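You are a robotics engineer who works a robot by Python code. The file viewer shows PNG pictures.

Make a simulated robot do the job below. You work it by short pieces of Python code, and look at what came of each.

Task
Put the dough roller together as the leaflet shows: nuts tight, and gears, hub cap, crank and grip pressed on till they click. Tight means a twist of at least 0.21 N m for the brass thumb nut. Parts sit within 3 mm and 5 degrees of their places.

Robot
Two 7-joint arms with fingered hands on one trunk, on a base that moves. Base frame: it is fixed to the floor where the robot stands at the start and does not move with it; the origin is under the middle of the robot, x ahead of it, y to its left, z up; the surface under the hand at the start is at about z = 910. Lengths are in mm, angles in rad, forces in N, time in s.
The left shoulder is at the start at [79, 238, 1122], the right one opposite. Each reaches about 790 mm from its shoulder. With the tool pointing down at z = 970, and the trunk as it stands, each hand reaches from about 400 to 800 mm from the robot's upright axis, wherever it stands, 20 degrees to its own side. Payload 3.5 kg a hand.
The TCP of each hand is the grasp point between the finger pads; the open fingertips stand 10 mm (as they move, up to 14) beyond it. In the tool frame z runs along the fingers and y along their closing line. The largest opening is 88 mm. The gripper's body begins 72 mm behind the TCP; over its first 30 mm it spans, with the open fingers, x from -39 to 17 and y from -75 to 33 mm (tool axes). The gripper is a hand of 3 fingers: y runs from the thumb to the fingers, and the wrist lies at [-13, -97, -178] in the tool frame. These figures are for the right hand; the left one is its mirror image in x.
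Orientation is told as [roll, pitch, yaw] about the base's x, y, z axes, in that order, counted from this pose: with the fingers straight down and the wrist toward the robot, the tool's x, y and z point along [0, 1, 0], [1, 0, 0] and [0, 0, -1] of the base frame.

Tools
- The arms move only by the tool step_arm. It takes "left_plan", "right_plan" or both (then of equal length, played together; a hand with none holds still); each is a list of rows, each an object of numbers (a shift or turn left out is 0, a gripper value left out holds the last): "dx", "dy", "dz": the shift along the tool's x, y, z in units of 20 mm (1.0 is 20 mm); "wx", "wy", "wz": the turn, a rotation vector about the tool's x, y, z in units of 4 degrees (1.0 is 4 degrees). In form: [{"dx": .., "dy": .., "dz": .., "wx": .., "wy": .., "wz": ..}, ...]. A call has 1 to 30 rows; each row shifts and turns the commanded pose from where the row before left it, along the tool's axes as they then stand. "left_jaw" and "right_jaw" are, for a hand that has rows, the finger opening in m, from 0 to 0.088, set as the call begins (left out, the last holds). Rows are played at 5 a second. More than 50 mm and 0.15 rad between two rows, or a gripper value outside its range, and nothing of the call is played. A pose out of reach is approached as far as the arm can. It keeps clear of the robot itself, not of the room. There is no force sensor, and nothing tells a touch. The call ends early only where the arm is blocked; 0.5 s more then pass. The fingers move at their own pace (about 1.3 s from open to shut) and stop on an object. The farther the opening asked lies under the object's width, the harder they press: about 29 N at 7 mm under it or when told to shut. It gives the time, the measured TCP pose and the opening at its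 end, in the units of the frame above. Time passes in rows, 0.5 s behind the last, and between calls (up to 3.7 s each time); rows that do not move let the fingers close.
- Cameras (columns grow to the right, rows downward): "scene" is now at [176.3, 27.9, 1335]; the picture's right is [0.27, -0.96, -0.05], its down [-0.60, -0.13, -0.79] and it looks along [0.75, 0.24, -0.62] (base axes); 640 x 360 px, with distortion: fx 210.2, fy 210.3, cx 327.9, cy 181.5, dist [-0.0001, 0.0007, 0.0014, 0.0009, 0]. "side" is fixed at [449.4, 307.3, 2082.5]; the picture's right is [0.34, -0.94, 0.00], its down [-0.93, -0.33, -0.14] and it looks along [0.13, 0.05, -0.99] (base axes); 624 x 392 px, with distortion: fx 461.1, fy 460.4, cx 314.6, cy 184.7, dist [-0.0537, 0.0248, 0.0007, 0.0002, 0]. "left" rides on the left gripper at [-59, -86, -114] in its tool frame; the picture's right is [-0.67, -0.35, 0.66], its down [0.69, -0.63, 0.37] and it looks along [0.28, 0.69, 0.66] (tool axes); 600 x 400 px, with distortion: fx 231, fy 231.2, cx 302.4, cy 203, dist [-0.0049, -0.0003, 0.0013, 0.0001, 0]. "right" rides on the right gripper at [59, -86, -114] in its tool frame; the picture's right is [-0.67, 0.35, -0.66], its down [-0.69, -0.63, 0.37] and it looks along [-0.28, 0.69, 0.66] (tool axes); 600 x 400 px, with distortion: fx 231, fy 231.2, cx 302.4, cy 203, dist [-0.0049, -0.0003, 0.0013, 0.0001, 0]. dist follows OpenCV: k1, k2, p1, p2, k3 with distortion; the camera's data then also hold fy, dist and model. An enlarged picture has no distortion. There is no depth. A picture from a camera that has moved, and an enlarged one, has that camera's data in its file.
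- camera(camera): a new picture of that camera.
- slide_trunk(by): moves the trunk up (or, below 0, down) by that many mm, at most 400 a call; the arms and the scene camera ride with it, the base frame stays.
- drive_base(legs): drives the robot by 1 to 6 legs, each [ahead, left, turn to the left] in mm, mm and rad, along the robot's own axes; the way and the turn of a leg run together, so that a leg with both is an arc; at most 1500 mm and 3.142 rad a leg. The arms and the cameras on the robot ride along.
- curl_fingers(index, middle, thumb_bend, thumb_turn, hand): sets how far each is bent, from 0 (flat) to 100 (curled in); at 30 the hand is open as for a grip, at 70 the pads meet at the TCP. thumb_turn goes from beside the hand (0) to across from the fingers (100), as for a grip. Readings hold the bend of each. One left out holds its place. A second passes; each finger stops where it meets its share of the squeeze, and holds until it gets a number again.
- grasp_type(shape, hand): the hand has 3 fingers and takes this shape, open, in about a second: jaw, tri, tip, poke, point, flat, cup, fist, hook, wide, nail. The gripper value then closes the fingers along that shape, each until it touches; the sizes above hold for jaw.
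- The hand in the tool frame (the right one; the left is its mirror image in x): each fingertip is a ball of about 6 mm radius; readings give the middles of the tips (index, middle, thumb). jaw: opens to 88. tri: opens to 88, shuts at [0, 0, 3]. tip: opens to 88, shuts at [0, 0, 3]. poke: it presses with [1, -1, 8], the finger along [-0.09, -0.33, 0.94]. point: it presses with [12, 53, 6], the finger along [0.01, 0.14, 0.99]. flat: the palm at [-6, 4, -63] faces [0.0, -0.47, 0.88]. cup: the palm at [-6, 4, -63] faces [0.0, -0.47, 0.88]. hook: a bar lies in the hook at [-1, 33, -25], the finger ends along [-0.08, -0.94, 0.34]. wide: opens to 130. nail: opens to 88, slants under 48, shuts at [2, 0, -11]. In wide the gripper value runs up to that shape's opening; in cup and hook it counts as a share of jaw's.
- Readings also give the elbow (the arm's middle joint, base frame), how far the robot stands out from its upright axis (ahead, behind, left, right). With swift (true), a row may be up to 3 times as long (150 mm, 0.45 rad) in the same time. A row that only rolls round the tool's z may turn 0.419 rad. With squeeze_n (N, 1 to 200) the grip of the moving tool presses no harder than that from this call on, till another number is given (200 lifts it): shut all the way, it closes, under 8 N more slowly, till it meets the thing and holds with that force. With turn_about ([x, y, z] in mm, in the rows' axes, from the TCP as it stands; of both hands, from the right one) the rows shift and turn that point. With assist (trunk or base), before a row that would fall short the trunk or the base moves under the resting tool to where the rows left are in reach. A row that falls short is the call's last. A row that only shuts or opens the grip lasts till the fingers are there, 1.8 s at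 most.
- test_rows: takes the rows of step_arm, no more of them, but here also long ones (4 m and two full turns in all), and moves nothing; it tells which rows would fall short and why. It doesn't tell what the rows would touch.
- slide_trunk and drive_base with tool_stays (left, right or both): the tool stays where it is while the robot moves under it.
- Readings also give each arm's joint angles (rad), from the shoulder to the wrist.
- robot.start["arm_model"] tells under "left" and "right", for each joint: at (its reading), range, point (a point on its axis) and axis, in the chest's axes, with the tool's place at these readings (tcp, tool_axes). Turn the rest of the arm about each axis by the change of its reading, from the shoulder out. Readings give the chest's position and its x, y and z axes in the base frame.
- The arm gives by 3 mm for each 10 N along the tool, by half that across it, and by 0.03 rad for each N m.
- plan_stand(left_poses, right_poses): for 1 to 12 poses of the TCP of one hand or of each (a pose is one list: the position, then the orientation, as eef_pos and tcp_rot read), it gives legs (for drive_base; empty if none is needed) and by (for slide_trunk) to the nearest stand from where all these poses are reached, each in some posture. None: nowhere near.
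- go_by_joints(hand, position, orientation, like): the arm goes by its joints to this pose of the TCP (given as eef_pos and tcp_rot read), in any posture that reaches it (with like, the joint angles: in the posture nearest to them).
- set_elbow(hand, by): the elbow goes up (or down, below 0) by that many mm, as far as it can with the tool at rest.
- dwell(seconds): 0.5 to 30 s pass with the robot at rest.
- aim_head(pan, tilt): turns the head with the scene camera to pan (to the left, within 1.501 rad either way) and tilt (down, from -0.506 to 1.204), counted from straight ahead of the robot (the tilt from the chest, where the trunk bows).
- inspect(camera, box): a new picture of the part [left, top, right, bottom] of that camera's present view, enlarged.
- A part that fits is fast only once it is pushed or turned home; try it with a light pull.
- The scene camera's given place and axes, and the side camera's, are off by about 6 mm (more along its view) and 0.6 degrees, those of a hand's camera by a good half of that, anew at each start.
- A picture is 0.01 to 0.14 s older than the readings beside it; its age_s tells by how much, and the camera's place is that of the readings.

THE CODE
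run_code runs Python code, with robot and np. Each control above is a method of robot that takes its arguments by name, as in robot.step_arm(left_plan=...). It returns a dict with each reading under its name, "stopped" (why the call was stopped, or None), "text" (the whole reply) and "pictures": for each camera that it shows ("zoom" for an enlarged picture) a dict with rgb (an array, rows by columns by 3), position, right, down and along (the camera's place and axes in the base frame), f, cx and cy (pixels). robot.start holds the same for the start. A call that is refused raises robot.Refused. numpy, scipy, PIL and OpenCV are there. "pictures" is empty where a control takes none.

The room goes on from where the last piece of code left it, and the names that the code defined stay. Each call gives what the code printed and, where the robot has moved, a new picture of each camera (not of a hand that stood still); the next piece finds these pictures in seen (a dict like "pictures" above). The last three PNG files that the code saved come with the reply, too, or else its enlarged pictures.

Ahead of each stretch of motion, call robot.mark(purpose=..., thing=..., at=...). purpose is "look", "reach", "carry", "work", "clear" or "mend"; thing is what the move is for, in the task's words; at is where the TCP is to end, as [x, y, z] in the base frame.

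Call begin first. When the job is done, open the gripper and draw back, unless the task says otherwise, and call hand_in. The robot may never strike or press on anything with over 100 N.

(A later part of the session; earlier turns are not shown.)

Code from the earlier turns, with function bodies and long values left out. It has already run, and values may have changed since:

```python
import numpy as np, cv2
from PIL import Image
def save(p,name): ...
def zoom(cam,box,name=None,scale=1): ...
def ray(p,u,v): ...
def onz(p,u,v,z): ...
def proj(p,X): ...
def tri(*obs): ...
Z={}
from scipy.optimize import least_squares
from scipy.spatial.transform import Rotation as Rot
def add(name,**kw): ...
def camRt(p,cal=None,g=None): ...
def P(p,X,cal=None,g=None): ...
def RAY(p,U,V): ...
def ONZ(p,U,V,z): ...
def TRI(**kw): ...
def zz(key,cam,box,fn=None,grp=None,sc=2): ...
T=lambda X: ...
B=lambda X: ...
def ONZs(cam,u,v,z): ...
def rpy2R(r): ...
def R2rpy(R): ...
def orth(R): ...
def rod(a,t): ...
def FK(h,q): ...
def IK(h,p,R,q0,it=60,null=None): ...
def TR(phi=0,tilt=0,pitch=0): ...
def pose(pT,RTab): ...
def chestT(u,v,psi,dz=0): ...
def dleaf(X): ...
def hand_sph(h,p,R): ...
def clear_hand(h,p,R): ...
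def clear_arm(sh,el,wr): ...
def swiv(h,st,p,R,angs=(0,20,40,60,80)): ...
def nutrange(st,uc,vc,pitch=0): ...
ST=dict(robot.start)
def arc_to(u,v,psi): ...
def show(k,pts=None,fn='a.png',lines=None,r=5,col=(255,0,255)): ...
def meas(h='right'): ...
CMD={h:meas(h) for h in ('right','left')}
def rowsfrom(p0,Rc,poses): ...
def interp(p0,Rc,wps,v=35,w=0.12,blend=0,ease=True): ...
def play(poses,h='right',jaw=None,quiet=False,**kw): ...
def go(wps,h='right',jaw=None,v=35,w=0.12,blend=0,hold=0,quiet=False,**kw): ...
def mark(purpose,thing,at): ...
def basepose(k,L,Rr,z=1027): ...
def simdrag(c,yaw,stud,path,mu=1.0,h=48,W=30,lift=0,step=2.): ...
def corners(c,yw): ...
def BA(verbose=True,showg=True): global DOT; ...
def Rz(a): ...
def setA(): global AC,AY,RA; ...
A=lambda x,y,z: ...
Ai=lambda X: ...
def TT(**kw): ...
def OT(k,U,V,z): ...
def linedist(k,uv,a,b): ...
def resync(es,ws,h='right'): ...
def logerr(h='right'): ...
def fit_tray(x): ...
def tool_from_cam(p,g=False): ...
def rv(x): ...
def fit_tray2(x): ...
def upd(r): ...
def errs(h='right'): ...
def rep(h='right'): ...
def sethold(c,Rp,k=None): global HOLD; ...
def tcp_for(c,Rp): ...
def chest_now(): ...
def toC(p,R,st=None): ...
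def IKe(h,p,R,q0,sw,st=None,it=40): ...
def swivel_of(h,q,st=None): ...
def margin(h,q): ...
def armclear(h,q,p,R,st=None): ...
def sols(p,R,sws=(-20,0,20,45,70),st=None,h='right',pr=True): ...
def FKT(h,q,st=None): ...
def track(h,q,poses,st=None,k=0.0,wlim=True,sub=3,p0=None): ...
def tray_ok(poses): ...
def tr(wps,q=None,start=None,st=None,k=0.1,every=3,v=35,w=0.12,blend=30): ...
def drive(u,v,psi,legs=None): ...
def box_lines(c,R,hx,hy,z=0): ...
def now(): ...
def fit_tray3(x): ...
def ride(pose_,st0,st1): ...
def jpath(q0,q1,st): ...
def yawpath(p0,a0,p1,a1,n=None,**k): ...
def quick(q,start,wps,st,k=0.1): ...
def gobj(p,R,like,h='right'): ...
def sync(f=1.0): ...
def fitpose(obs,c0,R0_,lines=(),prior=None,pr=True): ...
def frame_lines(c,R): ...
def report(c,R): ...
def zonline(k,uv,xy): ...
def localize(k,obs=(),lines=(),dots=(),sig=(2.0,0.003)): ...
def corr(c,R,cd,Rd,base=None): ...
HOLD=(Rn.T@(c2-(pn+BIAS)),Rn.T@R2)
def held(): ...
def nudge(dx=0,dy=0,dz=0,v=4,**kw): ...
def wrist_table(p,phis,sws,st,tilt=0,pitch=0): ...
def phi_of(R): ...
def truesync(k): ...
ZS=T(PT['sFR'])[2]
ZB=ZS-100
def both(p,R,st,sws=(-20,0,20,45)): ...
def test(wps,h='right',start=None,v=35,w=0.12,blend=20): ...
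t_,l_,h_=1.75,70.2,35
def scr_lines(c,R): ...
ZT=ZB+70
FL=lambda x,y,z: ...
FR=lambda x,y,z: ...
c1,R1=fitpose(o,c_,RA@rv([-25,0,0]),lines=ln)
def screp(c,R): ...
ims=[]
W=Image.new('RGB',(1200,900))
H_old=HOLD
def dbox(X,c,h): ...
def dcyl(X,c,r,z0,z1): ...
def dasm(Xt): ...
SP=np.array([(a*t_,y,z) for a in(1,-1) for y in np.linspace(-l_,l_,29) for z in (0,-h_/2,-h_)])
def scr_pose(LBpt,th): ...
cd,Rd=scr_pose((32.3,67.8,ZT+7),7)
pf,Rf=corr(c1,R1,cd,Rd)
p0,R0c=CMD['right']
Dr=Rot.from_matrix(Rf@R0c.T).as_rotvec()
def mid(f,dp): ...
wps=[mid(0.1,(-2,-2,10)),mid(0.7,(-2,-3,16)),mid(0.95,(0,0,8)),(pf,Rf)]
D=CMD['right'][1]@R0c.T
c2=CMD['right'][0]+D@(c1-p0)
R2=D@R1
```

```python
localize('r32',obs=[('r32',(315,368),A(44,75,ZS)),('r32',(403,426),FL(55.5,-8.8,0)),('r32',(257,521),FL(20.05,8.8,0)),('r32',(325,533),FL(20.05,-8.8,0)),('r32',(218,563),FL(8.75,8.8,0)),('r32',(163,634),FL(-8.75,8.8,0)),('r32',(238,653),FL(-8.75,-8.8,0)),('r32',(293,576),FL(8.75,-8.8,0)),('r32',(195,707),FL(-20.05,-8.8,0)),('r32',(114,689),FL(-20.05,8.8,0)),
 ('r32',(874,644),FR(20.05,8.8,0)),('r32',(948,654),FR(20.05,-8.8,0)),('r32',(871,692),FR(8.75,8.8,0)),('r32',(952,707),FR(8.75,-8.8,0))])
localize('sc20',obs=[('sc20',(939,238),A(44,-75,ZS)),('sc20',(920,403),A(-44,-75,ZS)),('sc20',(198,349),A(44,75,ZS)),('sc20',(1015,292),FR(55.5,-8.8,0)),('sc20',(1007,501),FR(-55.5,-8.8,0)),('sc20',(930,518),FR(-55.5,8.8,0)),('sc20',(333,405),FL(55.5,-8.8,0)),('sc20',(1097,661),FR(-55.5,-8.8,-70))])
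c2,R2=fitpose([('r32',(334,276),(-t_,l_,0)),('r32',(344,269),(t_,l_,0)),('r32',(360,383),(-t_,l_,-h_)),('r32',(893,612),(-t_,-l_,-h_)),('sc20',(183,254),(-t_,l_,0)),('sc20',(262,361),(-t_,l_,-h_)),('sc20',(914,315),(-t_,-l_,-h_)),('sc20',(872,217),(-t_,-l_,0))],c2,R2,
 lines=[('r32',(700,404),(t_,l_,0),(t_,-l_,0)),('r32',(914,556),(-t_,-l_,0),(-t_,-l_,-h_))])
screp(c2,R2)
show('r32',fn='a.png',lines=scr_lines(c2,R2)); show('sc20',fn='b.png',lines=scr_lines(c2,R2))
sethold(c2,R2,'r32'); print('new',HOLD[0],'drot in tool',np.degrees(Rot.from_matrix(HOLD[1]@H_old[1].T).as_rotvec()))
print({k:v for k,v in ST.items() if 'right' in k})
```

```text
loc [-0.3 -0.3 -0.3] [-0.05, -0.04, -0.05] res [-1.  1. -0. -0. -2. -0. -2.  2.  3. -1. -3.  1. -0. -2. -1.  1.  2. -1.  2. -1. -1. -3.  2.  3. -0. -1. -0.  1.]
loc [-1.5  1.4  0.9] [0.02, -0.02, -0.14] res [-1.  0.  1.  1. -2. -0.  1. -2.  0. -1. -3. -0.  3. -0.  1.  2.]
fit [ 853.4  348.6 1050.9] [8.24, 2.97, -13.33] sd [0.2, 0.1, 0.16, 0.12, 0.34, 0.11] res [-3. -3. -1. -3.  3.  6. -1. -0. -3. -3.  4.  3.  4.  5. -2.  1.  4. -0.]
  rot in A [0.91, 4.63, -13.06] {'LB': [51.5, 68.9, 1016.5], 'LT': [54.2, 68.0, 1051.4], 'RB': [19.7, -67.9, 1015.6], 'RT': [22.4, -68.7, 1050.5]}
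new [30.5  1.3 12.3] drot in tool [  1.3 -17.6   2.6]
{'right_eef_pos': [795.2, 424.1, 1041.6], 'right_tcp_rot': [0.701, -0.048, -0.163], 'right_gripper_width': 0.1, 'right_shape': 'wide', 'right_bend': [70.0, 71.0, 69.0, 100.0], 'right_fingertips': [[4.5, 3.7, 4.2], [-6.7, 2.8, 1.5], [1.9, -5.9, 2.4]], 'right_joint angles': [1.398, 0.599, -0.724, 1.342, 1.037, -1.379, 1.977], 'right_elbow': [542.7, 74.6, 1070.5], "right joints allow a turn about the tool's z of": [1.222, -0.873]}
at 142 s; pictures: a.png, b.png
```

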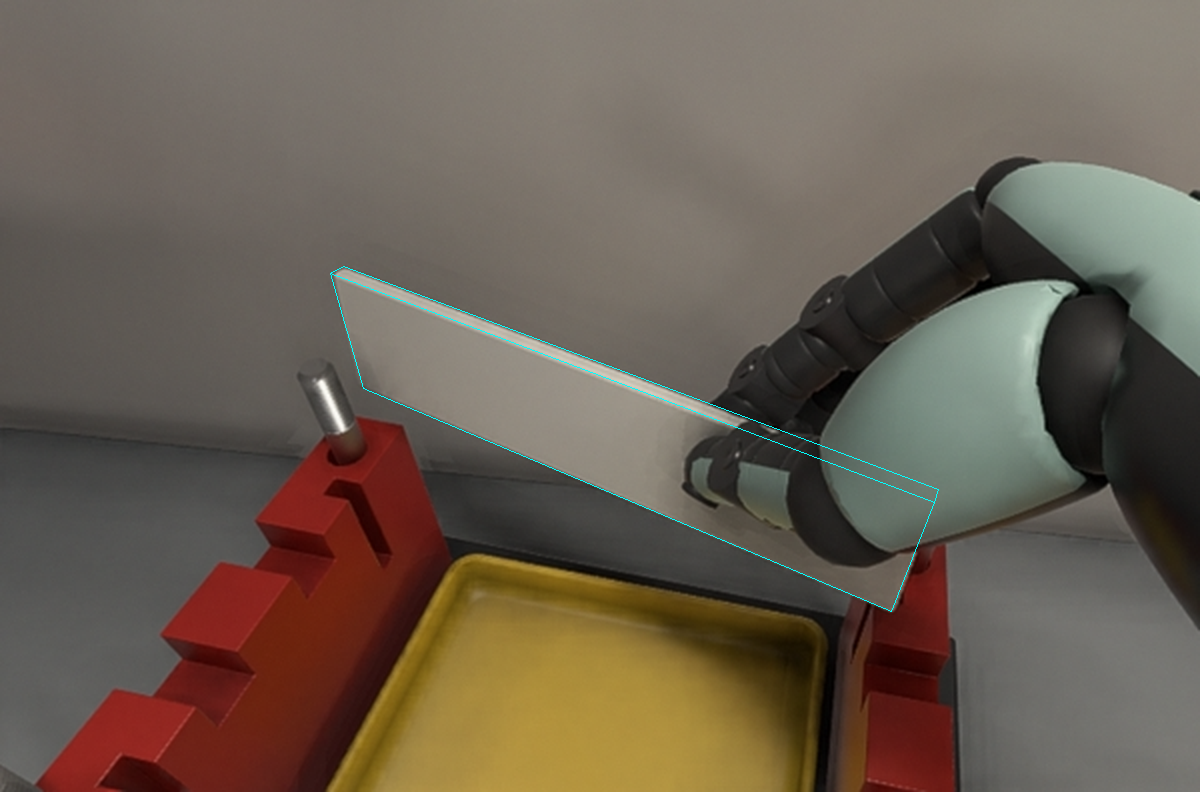

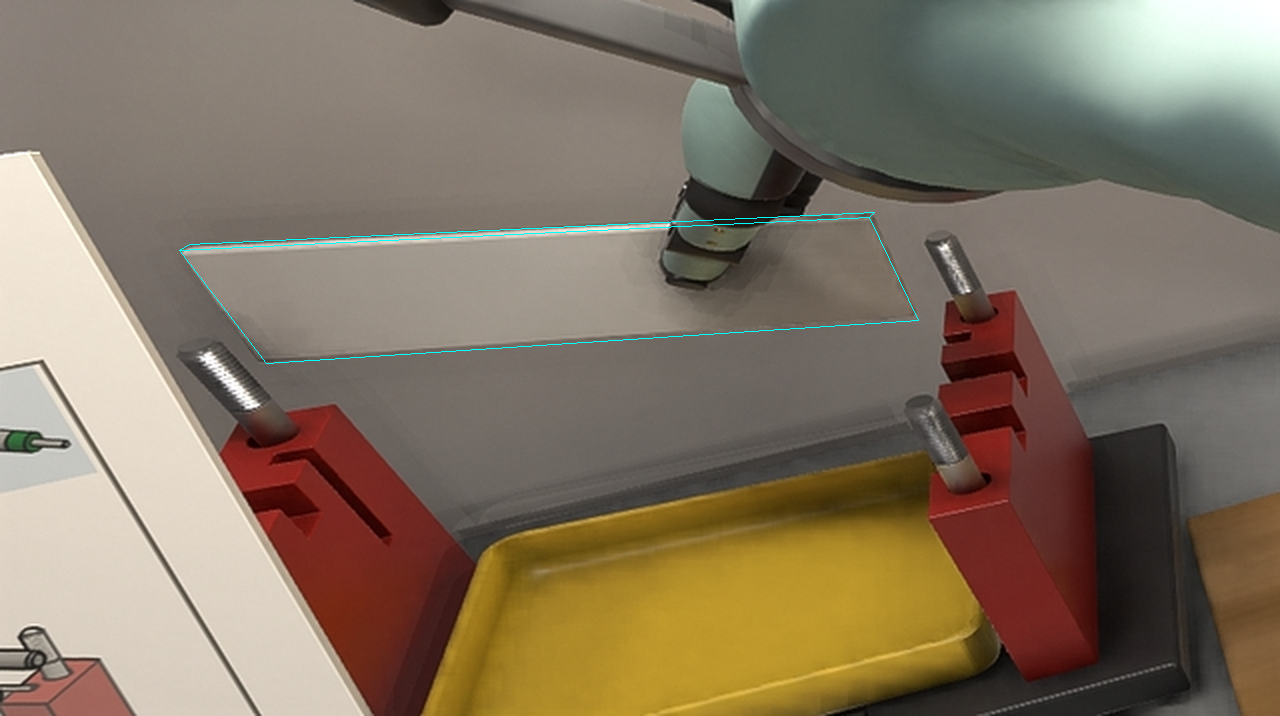

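```python
def fitscr(obs,lines,c0,R00,free=True):
    def f(x):
        c=x[:3];R=rv(x[3:6])@R00; S=np.array([t_,x[6],x[7]]); r=[]
        for k,uv,X in obs: r+=list(P(Z[k],B(c+R@(np.array(X)*S)))-uv)
        for k,uv,a,b in lines: r.append(linedist(k,uv,c+R@(np.array(a)*S),c+R@(np.array(b)*S)))
        r+=[(x[6]-l_)*(0.5 if free else 50),(x[7]-h_)*(0.5 if free else 50)]
        return np.array(r)
    s=least_squares(f,np.r_[c0,0,0,0,l_,h_]); print(s.x.round(2),s.fun.round(0))
    return s.x[:3],rv(s.x[3:6])@R00,s.x[6],s.x[7]
ob=[('r32',(334,276),(-1,1,0)),('r32',(344,269),(1,1,0)),('r32',(360,383),(-1,1,-1)),('r32',(893,612),(-1,-1,-1)),('sc20',(183,254),(-1,1,0)),('sc20',(262,361),(-1,1,-1)),('sc20',(914,315),(-1,-1,-1)),('sc20',(872,217),(-1,-1,0))]
ln=[('r32',(700,404),(1,1,0),(1,-1,0)),('r32',(914,556),(-1,-1,0),(-1,-1,-1))]
c3,R3,l3,h3=fitscr(ob,ln,c2,R2); screp(c3,R3)
for a,b in [((334,276),(183,254)),((360,383),(262,361)),((893,612),(914,315))]:
    X,e=TT(r32=a,sc20=b); print(Ai(X),e)
zz('sd34','side',[255,85,345,145],'a.png'); show('sd34',fn='a.png',lines=scr_lines(c3,R3))
```

```text
[ 853.6  348.7 1050.1    0.2    1.7   -0.3   70.4   32.4] [-1. -0.  2.  0.  0.  2.  1. -1. -0. -0. -1. -1.  1.  1. -2.  2.  1.  1.  0. -1.]
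  rot in A [0.77, 6.34, -13.4] {'LB': [51.0, 69.0, 1015.4], 'LT': [54.7, 68.0, 1050.1], 'RB': [18.4, -67.6, 1015.3], 'RT': [22.2, -68.5, 1050.1]}
[  53.4   68.7 1050.1] 0.03
[  50.6   70.1 1017.4] 0.27
[  16.6  -67.4 1018.6] 0.19
at 142 s; pictures: a.png
```

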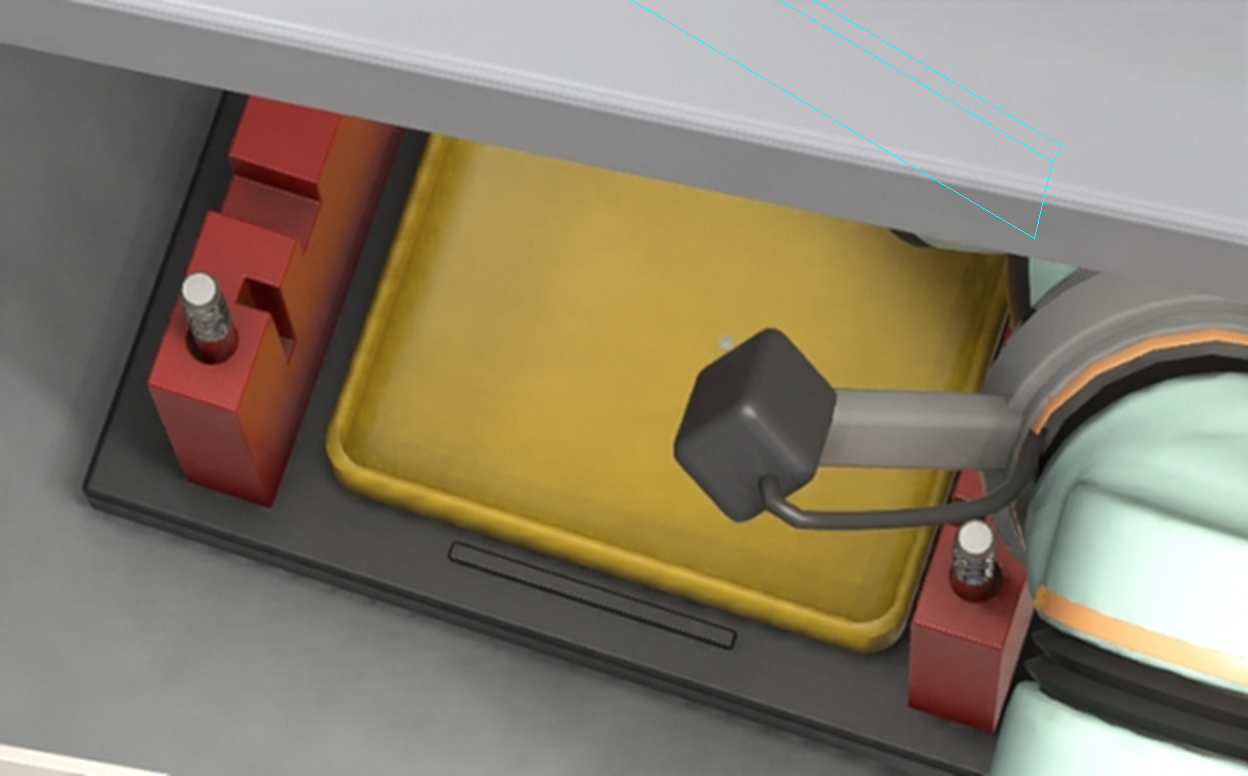

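```python
l_=70.4;h_=32.4
SP=np.array([(a*t_,y,z) for a in(1,-1) for y in np.linspace(-l_,l_,29) for z in (0,-h_/2,-h_)])
c1,R1=c3,R3
cd,Rd=scr_pose((32.3,68.5,ZT+6),4); screp(cd,Rd)
pf,Rf=corr(c1,R1,cd,Rd); p0,R0c=CMD['right']
print(p0,pf,np.degrees(Rot.from_matrix(RA.T@Rf@TR(0,0).T).as_rotvec()))
Dr=Rot.from_matrix(Rf@R0c.T).as_rotvec()
wps=[mid(0.15,(0,-4,4)),mid(0.75,(0,-5,6)),mid(1,(0,-1,3)),(pf,Rf)]
def chk(wps,c1,R1,v=8,w=0.05,blend=3):
    p0,R0c=CMD['right']
    for p,R in interp(p0,R0c,wps,v=v,w=w,blend=blend):
        D=R@R0c.T; c=p+D@(c1-p0); Rs=D@R1; fr,st=dasm(c+SP@Rs.T); X,r=hand_sph('right',p,R); f2,s2=dasm(X)
        print(Ai(p).round(1),'scr',fr.min().round(1),st.min().round(1),'hand',(np.minimum(f2,s2)-r).round(0).tolist(),'LB',Ai(c+Rs@[0,l_,-h_]).round(1))
chk(wps,c1,R1)
```

```text
rot in A [-4.0, -0.0, 0.0] {'LB': [32.3, 68.5, 1003.6], 'LT': [32.3, 70.8, 1035.9], 'RB': [32.3, -72.0, 1013.4], 'RT': [32.3, -69.7, 1045.7]}
[ 844.3  318.1 1040.8] [ 846.6  317.5 1034. ] [36.1 -7.4  6.2]
[  32.6  -34.1 1042.5] scr 21.3 4.6 hand [107.0, 69.0, 130.0, 108.0, 53.0, 51.0, 40.0, 43.0, 26.0, 43.0] LB [  49.6   66.9 1019.1]
[  33.1  -36.  1043.3] scr 21.0 5.4 hand [108.0, 70.0, 128.0, 108.0, 55.0, 52.0, 42.0, 44.0, 28.0, 41.0] LB [  46.1   65.3 1018.7]
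[  33.5  -36.4 1042.7] scr 19.1 6.2 hand [108.0, 71.0, 126.0, 107.0, 56.0, 51.0, 42.0, 43.0, 28.0, 40.0] LB [  42.7   65.  1016.8]
[  33.9  -36.7 1042.1] scr 17.2 7.0 hand [108.0, 71.0, 123.0, 105.0, 56.0, 50.0, 42.0, 42.0, 29.0, 38.0] LB [  39.3   64.6 1014.8]
[  34.3  -36.1 1040.6] scr 14.3 7.0 hand [107.0, 70.0, 120.0, 103.0, 55.0, 49.0, 41.0, 41.0, 29.0, 36.0] LB [  35.9   65.  1011.9]
[  34.7  -33.3 1037. ] scr 9.2 6.4 hand [103.0, 66.0, 115.0, 99.0, 52.0, 45.0, 38.0, 39.0, 28.0, 35.0] LB [  32.6   67.3 1006.8]
[  34.8  -32.  1034. ] scr 6.0 6.4 hand [100.0, 63.0, 112.0, 95.0, 49.0, 41.0, 35.0, 36.0, 27.0, 34.0] LB [  32.3   68.5 1003.6]
at 142 s; pictures: none, as the robot has not moved
```

```python
mark('carry','scraper',pf)
go(wps,v=8,w=0.05,blend=3)
zz('r33','right',[100,130,400,380],'a.png')
zz('sc21','scene',[15,130,165,230],'b.png')
D=CMD['right'][1]@R0c.T; c2=CMD['right'][0]+D@(c1-p0); R2=D@R1
show('r33',fn='c.png',lines=scr_lines(c2,R2))
```

```text
t=143.9 right cmd [ 846.6  317.5 1034. ] err [ 1.7 -0.2  0.1] [-0.17, -0.38, -0.31] eeferr [-0.2  0.7 -0.7] w 0.1 elb [ 549.   -5. 1071.] q [1.38, 0.63, -0.73, 1.3, 1.1, -1.18, 1.58]
at 144 s; pictures: scene, right, side, a.png, b.png, c.png
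```

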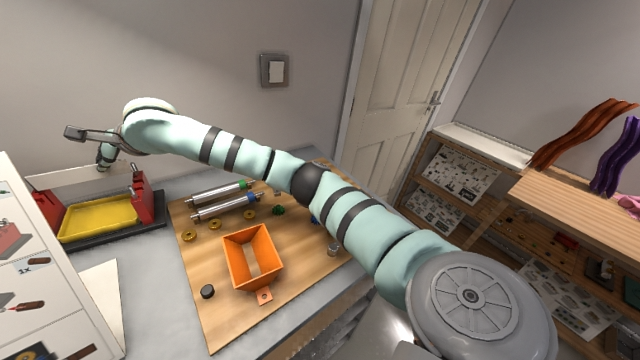

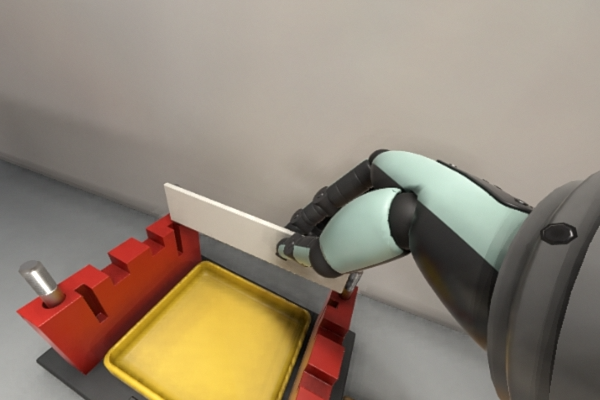

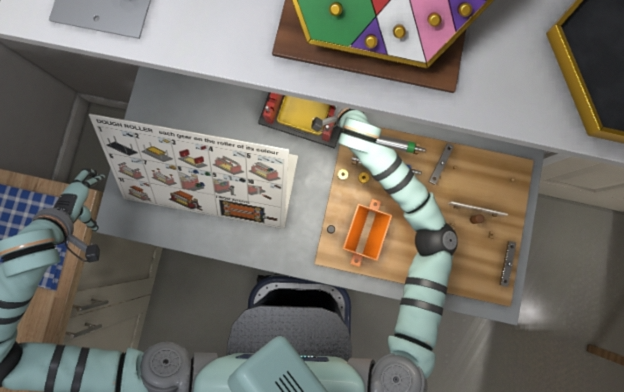

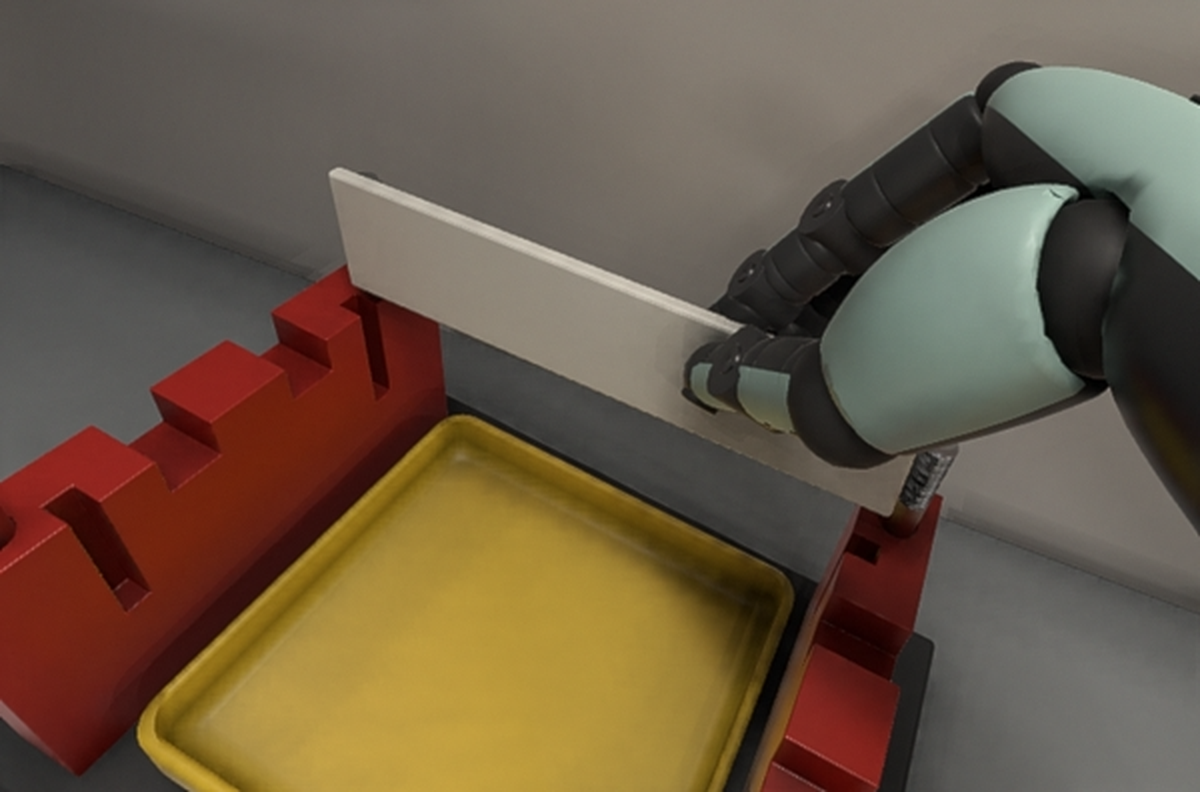

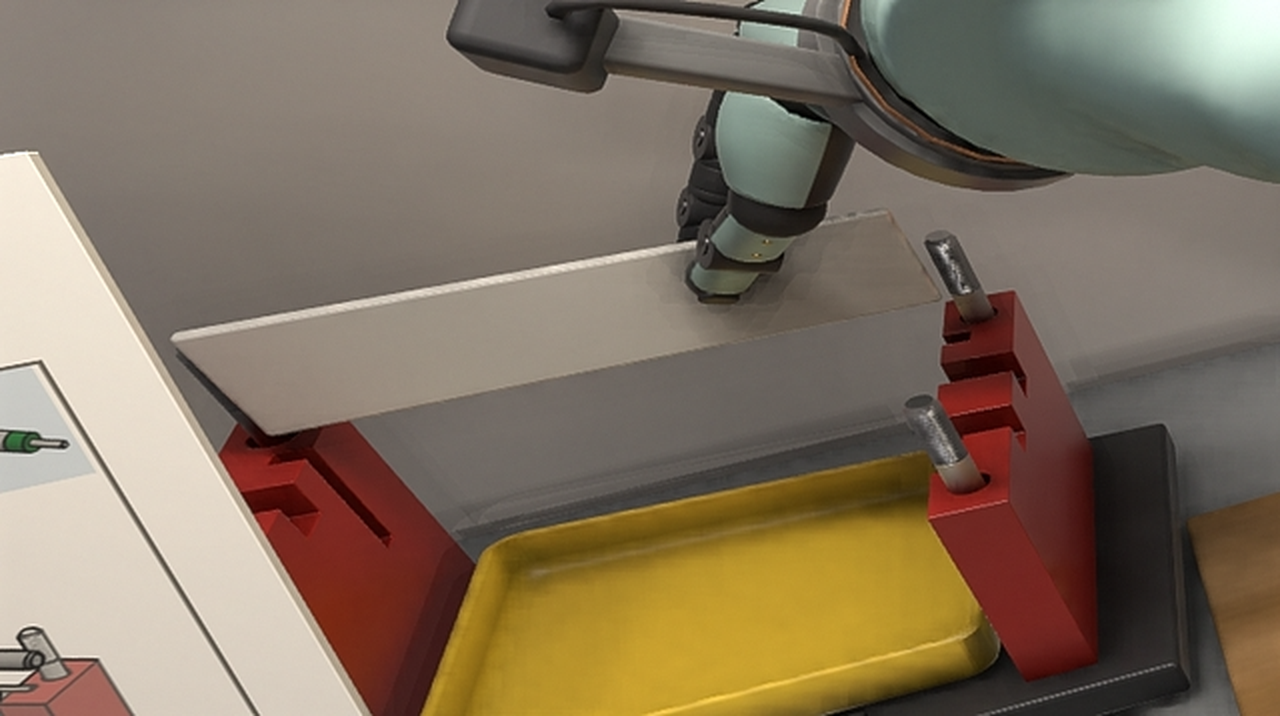

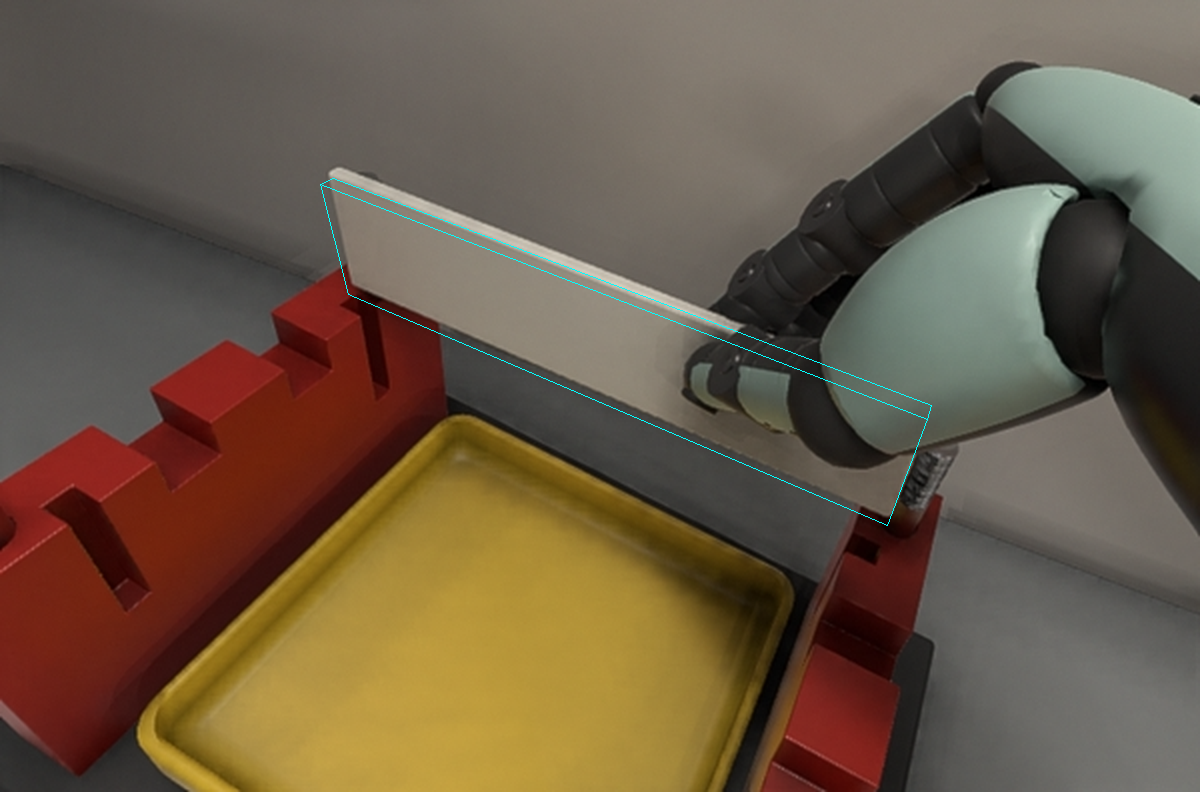

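```python
localize('r33',obs=[('r33',(273,314),FL(20.05,8.8,0)),('r33',(326,341),FL(20.05,-8.8,0)),('r33',(226,340),FL(8.75,8.8,0)),('r33',(152,389),FL(-8.75,8.8,0)),('r33',(211,423),FL(-8.75,-8.8,0)),('r33',(284,371),FL(8.75,-8.8,0)),('r33',(155,462),FL(-20.05,-8.8,0)),('r33',(92,426),FL(-20.05,8.8,0)),
 ('r33',(912,630),FR(20.05,-8.8,0)),('r33',(816,644),FR(8.75,8.8,0)),('r33',(900,686),FR(8.75,-8.8,0)),('r33',(785,735),FR(-8.75,8.8,0)),('r33',(942,497),FR(55.5,-8.8,0)),('r33',(80,775),FL(-55.5,-8.8,-70))])
localize('sc21',obs=[('sc21',(939,237),A(44,-75,ZS)),('sc21',(919,402),A(-44,-75,ZS)),('sc21',(1015,291),FR(55.5,-8.8,0)),('sc21',(1007,501),FR(-55.5,-8.8,0)),('sc21',(930,518),FR(-55.5,8.8,0)),('sc21',(1097,661),FR(-55.5,-8.8,-70)),('sc21',(297,484),FL(20.05,-8.8,0))])
c2,R2=fitpose([('r33',(329,174),(-t_,l_,0)),('r33',(338,167),(t_,l_,0)),('r33',(353,286),(-t_,l_,-h_)),('r33',(889,517),(-t_,-l_,-h_)),('sc21',(173,341),(-t_,l_,0)),('sc21',(271,436),(-t_,l_,-h_)),('sc21',(940,299),(-t_,-l_,-h_)),('sc21',(889,213),(-t_,-l_,0))],c2,R2,
 lines=[('r33',(700,307),(t_,l_,0),(t_,-l_,0)),('r33',(914,459),(-t_,-l_,0),(-t_,-l_,-h_))])
screp(c2,R2)
for uv in [(341,305),(357,294),(361,315),(378,303)]: print(Ai(OT('r33',*uv,ZT)))
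for uv in [(875,565),(882,545),(846,550),(853,532)]: print(Ai(OT('r33',*uv,ZT)))
for uv in [(270,461),(284,453),(303,460),(313,451),(969,341),(971,331),(943,344),(945,333)]: print('sc',Ai(OT('sc21',*uv,ZT)))
```

```text
loc [-1.4  0.7  0.1] [-0.05, -0.08, -0.06] res [-3. -2.  0. -0.  1.  0. -2. -0.  0. -0.  1. -1.  1.  0.  1. -1.  0.  2. -1. -2. -0.  1. -1. -1.  1.  0.  2.  2.]
loc [-1.7  0.3  0.6] [0.14, -0.03, -0.09] res [-1.  1.  2.  2.  1. -1.  0. -1. -3. -1.  1.  2. -0. -1.]
fit [ 848.6  349.9 1041.8] [1.2, 0.29, 0.35] sd [0.23, 0.1, 0.18, 0.13, 0.4, 0.15] res [-2. -0.  2.  0. -2. -2. -0. -0.  1. -1.  2. -0.  2.  1. -1. -1. -1. -1.]
  rot in A [-2.84, 0.4, 0.36] {'LB': [32.7, 69.2, 1006.0], 'LT': [32.9, 70.8, 1038.3], 'RB': [33.6, -71.5, 1013.0], 'RT': [33.8, -69.9, 1045.3]}
[ 30.1  73.  997.6]
[ 35.2  73.  997.6]
[ 30.   66.5 997.6]
[ 35.5  66.5 997.6]
[ 30.6 -73.4 997.6]
[ 36.  -73.6 997.6]
[ 30.8 -66.6 997.6]
[ 35.7 -66.7 997.6]
sc [ 32.1  73.8 997.6]
sc [ 34.8  71.9 997.6]
sc [ 29.8  67.4 997.6]
sc [ 33.3  66.3 997.6]
sc [ 30.1 -73.  997.6]
sc [ 35.7 -73.4 997.6]
sc [ 31.  -66.6 997.6]
sc [ 37.1 -66.9 997.6]
at 144 s; pictures: none, as the robot has not moved
```

```python
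p0,R0c=CMD['right']; c1,R1=c2,R2
mark('carry','scraper',p0+[0,0,-35])
nudge(-0.2,0.8,-12,v=3)
zz('r34','right',[100,130,400,380],'a.png')
zz('sc22','scene',[15,130,165,230],'b.png')
```

```text
t=145.2 right cmd [ 846.4  318.3 1022. ] err [-0.9  0.6  0.9] [-0.17, -0.35, -0.25] eeferr [-0.9  2.3  1.5] w 0.1 elb [ 546.   -6. 1064.] q [1.36, 0.62, -0.74, 1.31, 1.08, -1.16, 1.58]
at 145 s; pictures: scene, right, side, a.png, b.png
```

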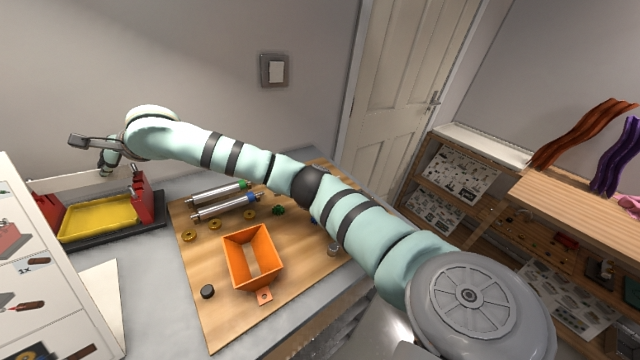

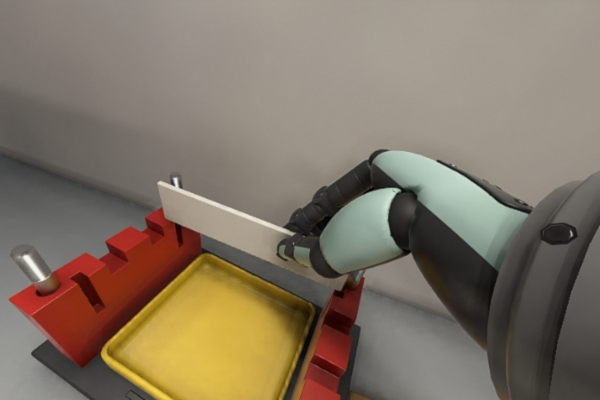

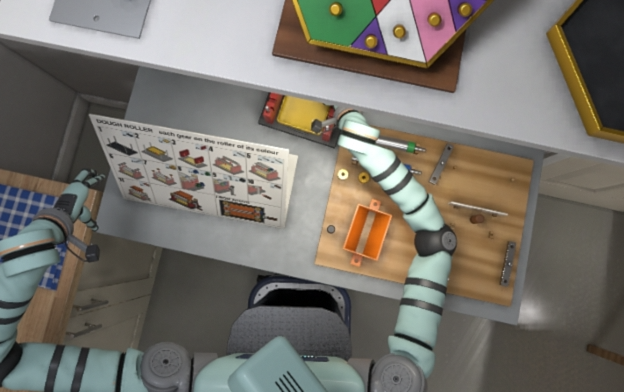

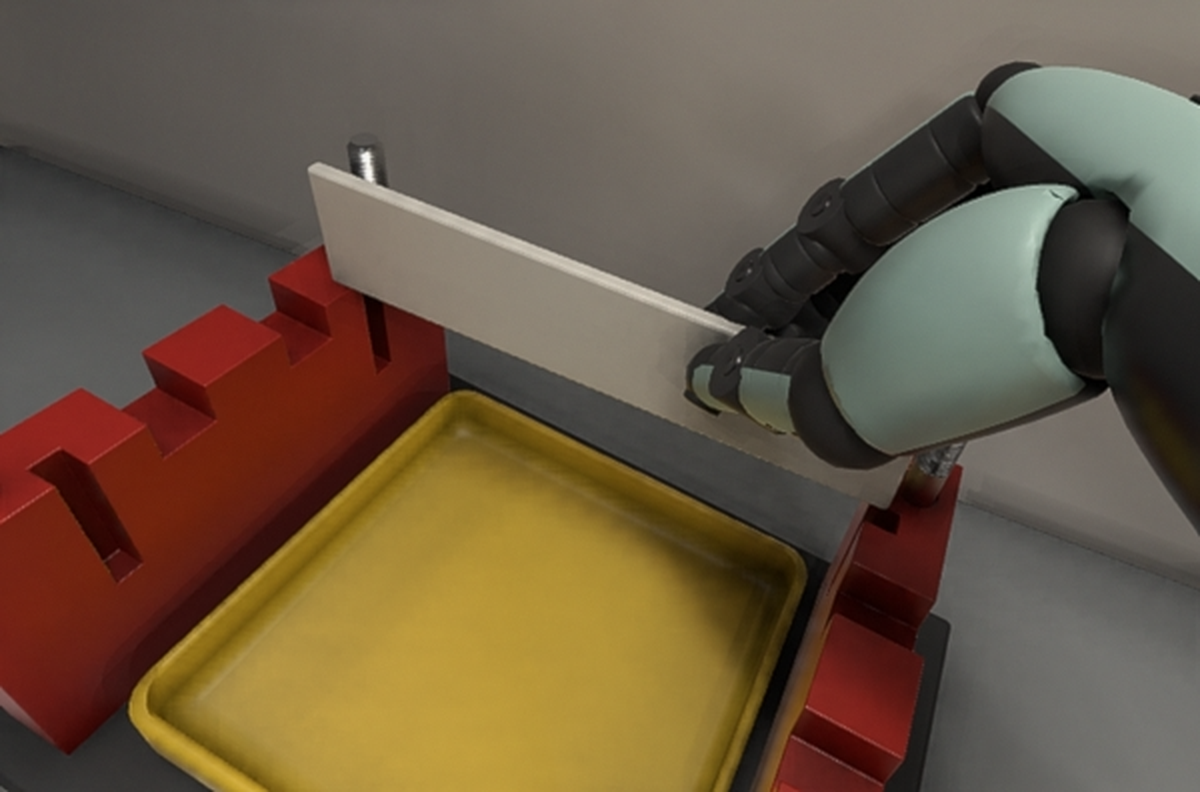

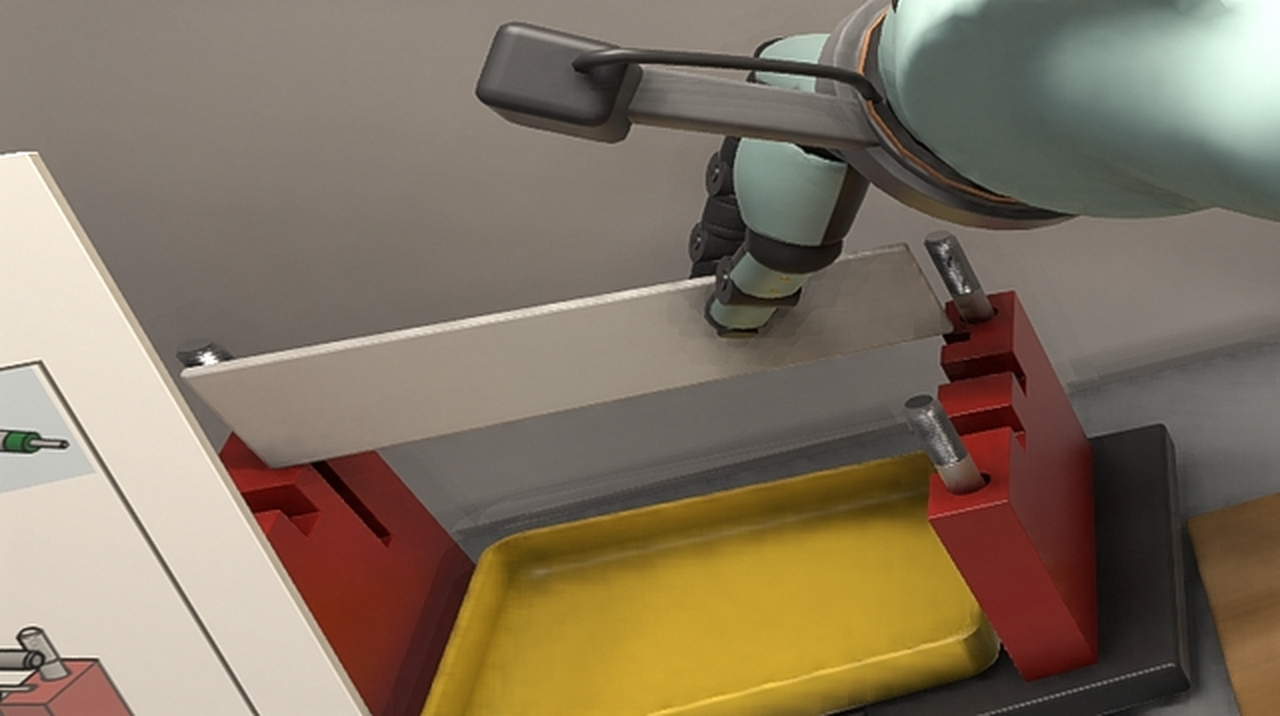

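```python
localize('r34',obs=[('r34',(269,277),FL(20.05,8.8,0)),('r34',(324,305),FL(20.05,-8.8,0)),('r34',(221,304),FL(8.75,8.8,0)),('r34',(143,353),FL(-8.75,8.8,0)),('r34',(205,387),FL(-8.75,-8.8,0)),('r34',(281,335),FL(8.75,-8.8,0)),('r34',(145,426),FL(-20.05,-8.8,0)),('r34',(79,388),FL(-20.05,8.8,0)),
 ('r34',(935,598),FR(20.05,-8.8,0)),('r34',(835,613),FR(8.75,8.8,0)),('r34',(923,656),FR(8.75,-8.8,0)),('r34',(805,707),FR(-8.75,8.8,0)),('r34',(963,467),FR(55.5,-8.8,0)),('r34',(69,754),FL(-55.5,-8.8,-70))])
SCO=lambda k:[(k,(939,237),A(44,-75,ZS)),(k,(919,402),A(-44,-75,ZS)),(k,(1015,291),FR(55.5,-8.8,0)),(k,(1007,501),FR(-55.5,-8.8,0)),(k,(930,518),FR(-55.5,8.8,0)),(k,(1097,661),FR(-55.5,-8.8,-70)),(k,(297,484),FL(20.05,-8.8,0)),(k,(198,349),A(44,75,ZS))]
localize('sc22',obs=SCO('sc22'))
c2,R2=fitpose([('r34',(308,169),(-t_,l_,0)),('r34',(317,162),(t_,l_,0)),('r34',(333,281),(-t_,l_,-h_)),('r34',(886,511),(-t_,-l_,-h_)),('sc22',(181,375),(-t_,l_,0)),('sc22',(272,468),(-t_,l_,-h_)),('sc22',(954,332),(-t_,-l_,-h_)),('sc22',(906,245),(-t_,-l_,0))],c2,R2,
 lines=[('r34',(700,306),(t_,l_,0),(t_,-l_,0)),('r34',(912,459),(-t_,-l_,0),(-t_,-l_,-h_))])
screp(c2,R2); print(Ai(OT('r34',333,281,ZT)),Ai(OT('sc22',272,468,ZT)),Ai(tool_from_cam('r34',True)[0]),Ai(tool_from_cam('r33',True)[0]))
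zz('r35','right',[140,185,200,245],'a.png'); zz('r36','right',[315,265,365,315],'b.png')
print(ST['right_fingertips'])
```

```text
loc [ 0.5 -0.  -0.1] [0.0, -0.06, -0.16] res [-3.  0.  0.  1.  0.  0. -2. -1. -1. -1.  0. -0.  2. -1.  1. -1.  0.  4. -0. -1.  1.  1. -1. -2.  1.  0.  2.  2.]
loc [-1.6  0.4  0.7] [0.13, -0.03, -0.08] res [-1.  1.  2.  2.  1. -1.  0. -1. -3. -1.  1.  2. -0. -1. -0.  0.]
fit [ 846.   350.6 1032.2] [2.21, -0.97, 2.64] sd [0.22, 0.11, 0.17, 0.14, 0.39, 0.16] res [-3. -2.  1. -2. -3. -1. -0. -1.  3. -0.  4.  1. -1. -1. -1.  1. -1. -1.]
  rot in A [-0.55, -0.4, 2.99] {'LB': [27.3, 70.8, 999.1], 'LT': [27.0, 71.1, 1031.5], 'RB': [34.6, -69.8, 1000.5], 'RT': [34.4, -69.5, 1032.9]}
[ 26.6  71.4 997.6] [ 28.5  72.7 997.6] [  34.3  -31.  1022.9] [  35.2  -31.7 1034.3]
[[6.0, 4.9, 4.1], [-8.3, 4.1, 3.5], [0.9, -6.6, 2.2]]
at 145 s; pictures: a.png, b.png
```

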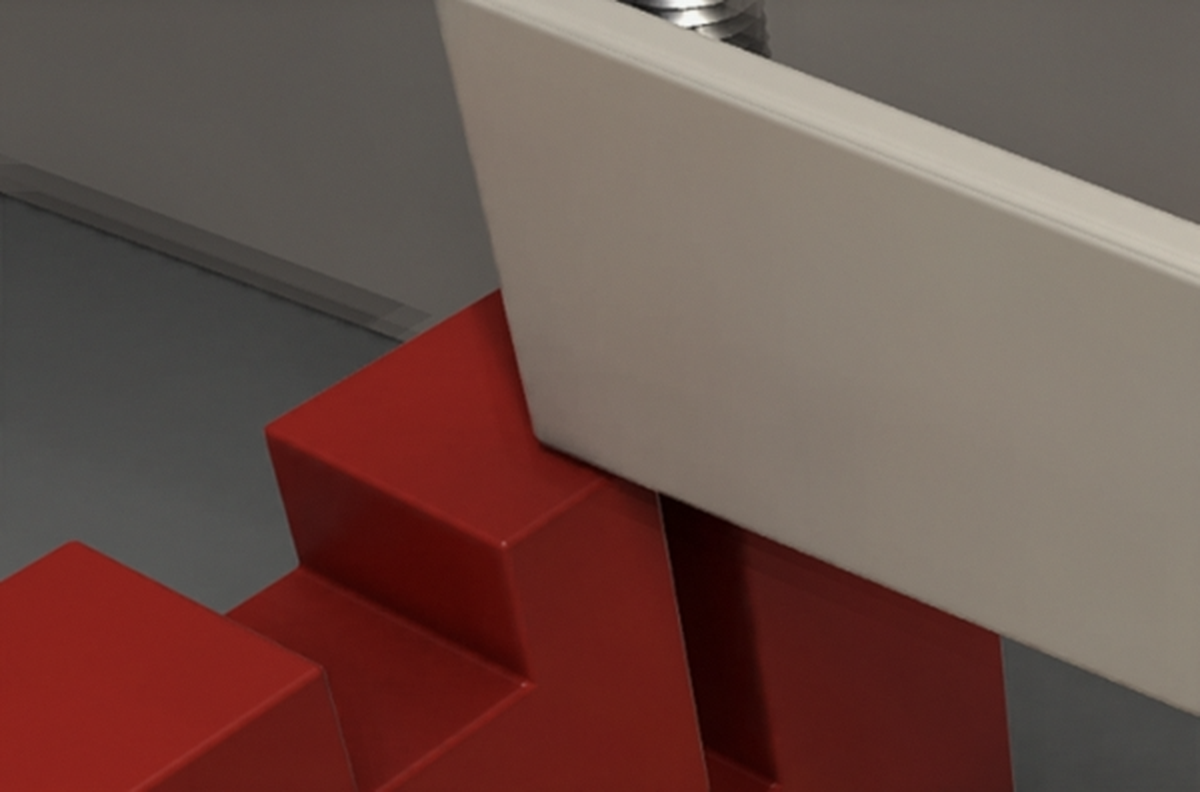

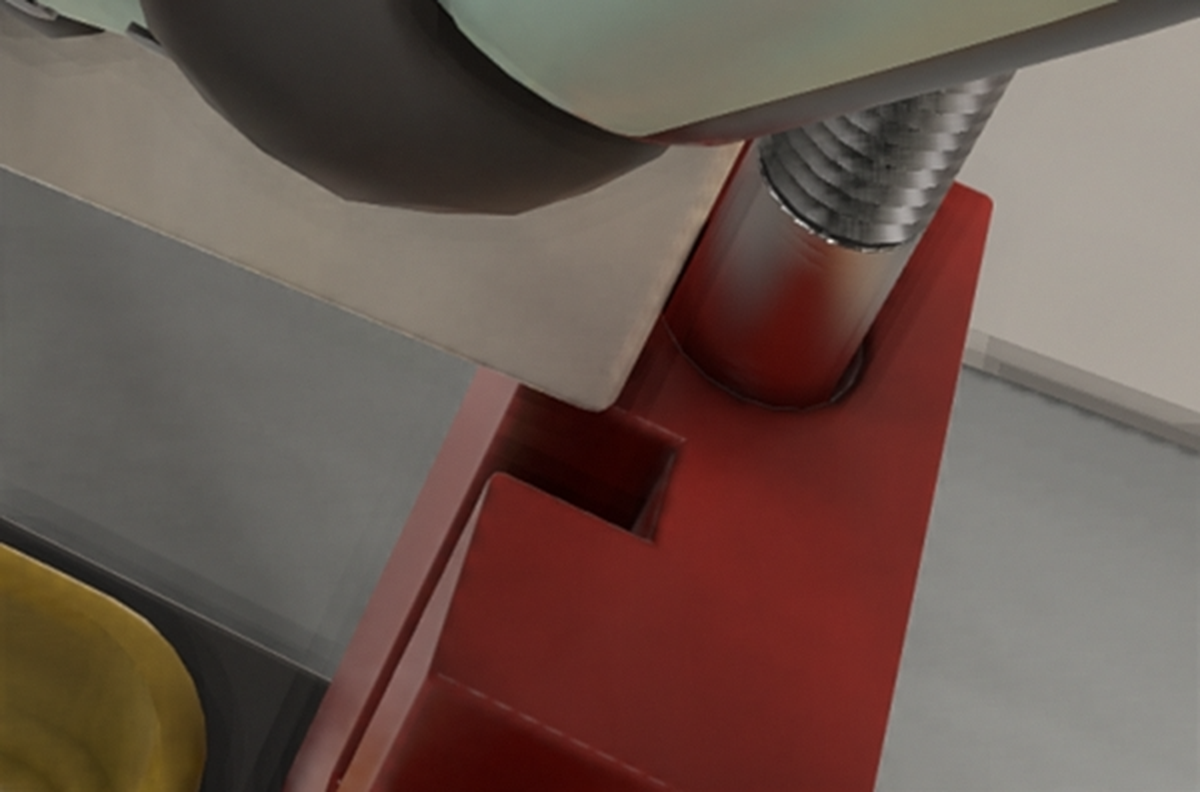

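```python
p0,R0c=CMD['right']; RBp=c2+R2@[0,-l_,-h_]
D=Rz(np.radians(-2.8)) if abs(Rz(1)[0,0]-np.cos(1))<1e-6 else Rz(-2.8)
print(D)
pf=RBp+D@(p0-RBp)+RA@[-0.9,-0.4,0]
go([(pf,D@R0c)],v=3,w=0.015)
zz('r37','right',[100,130,400,380],'a.png')
zz('sc23','scene',[15,130,165,230],'b.png')
```

```text
[[ 1.  0.  0.]
 [-0.  1. -0.]
 [-0.  0.  1.]]
t=146.5 right cmd [ 847.4  317.8 1022. ] err [1.  1.1 0.7] [-0.19, -0.04, -0.08] eeferr [-1.2  1.8 -0.5] w 0.1 elb [ 545.   -4. 1061.] q [1.37, 0.61, -0.74, 1.31, 1.04, -1.2, 1.66]
at 147 s; pictures: scene, side, a.png, b.png
```

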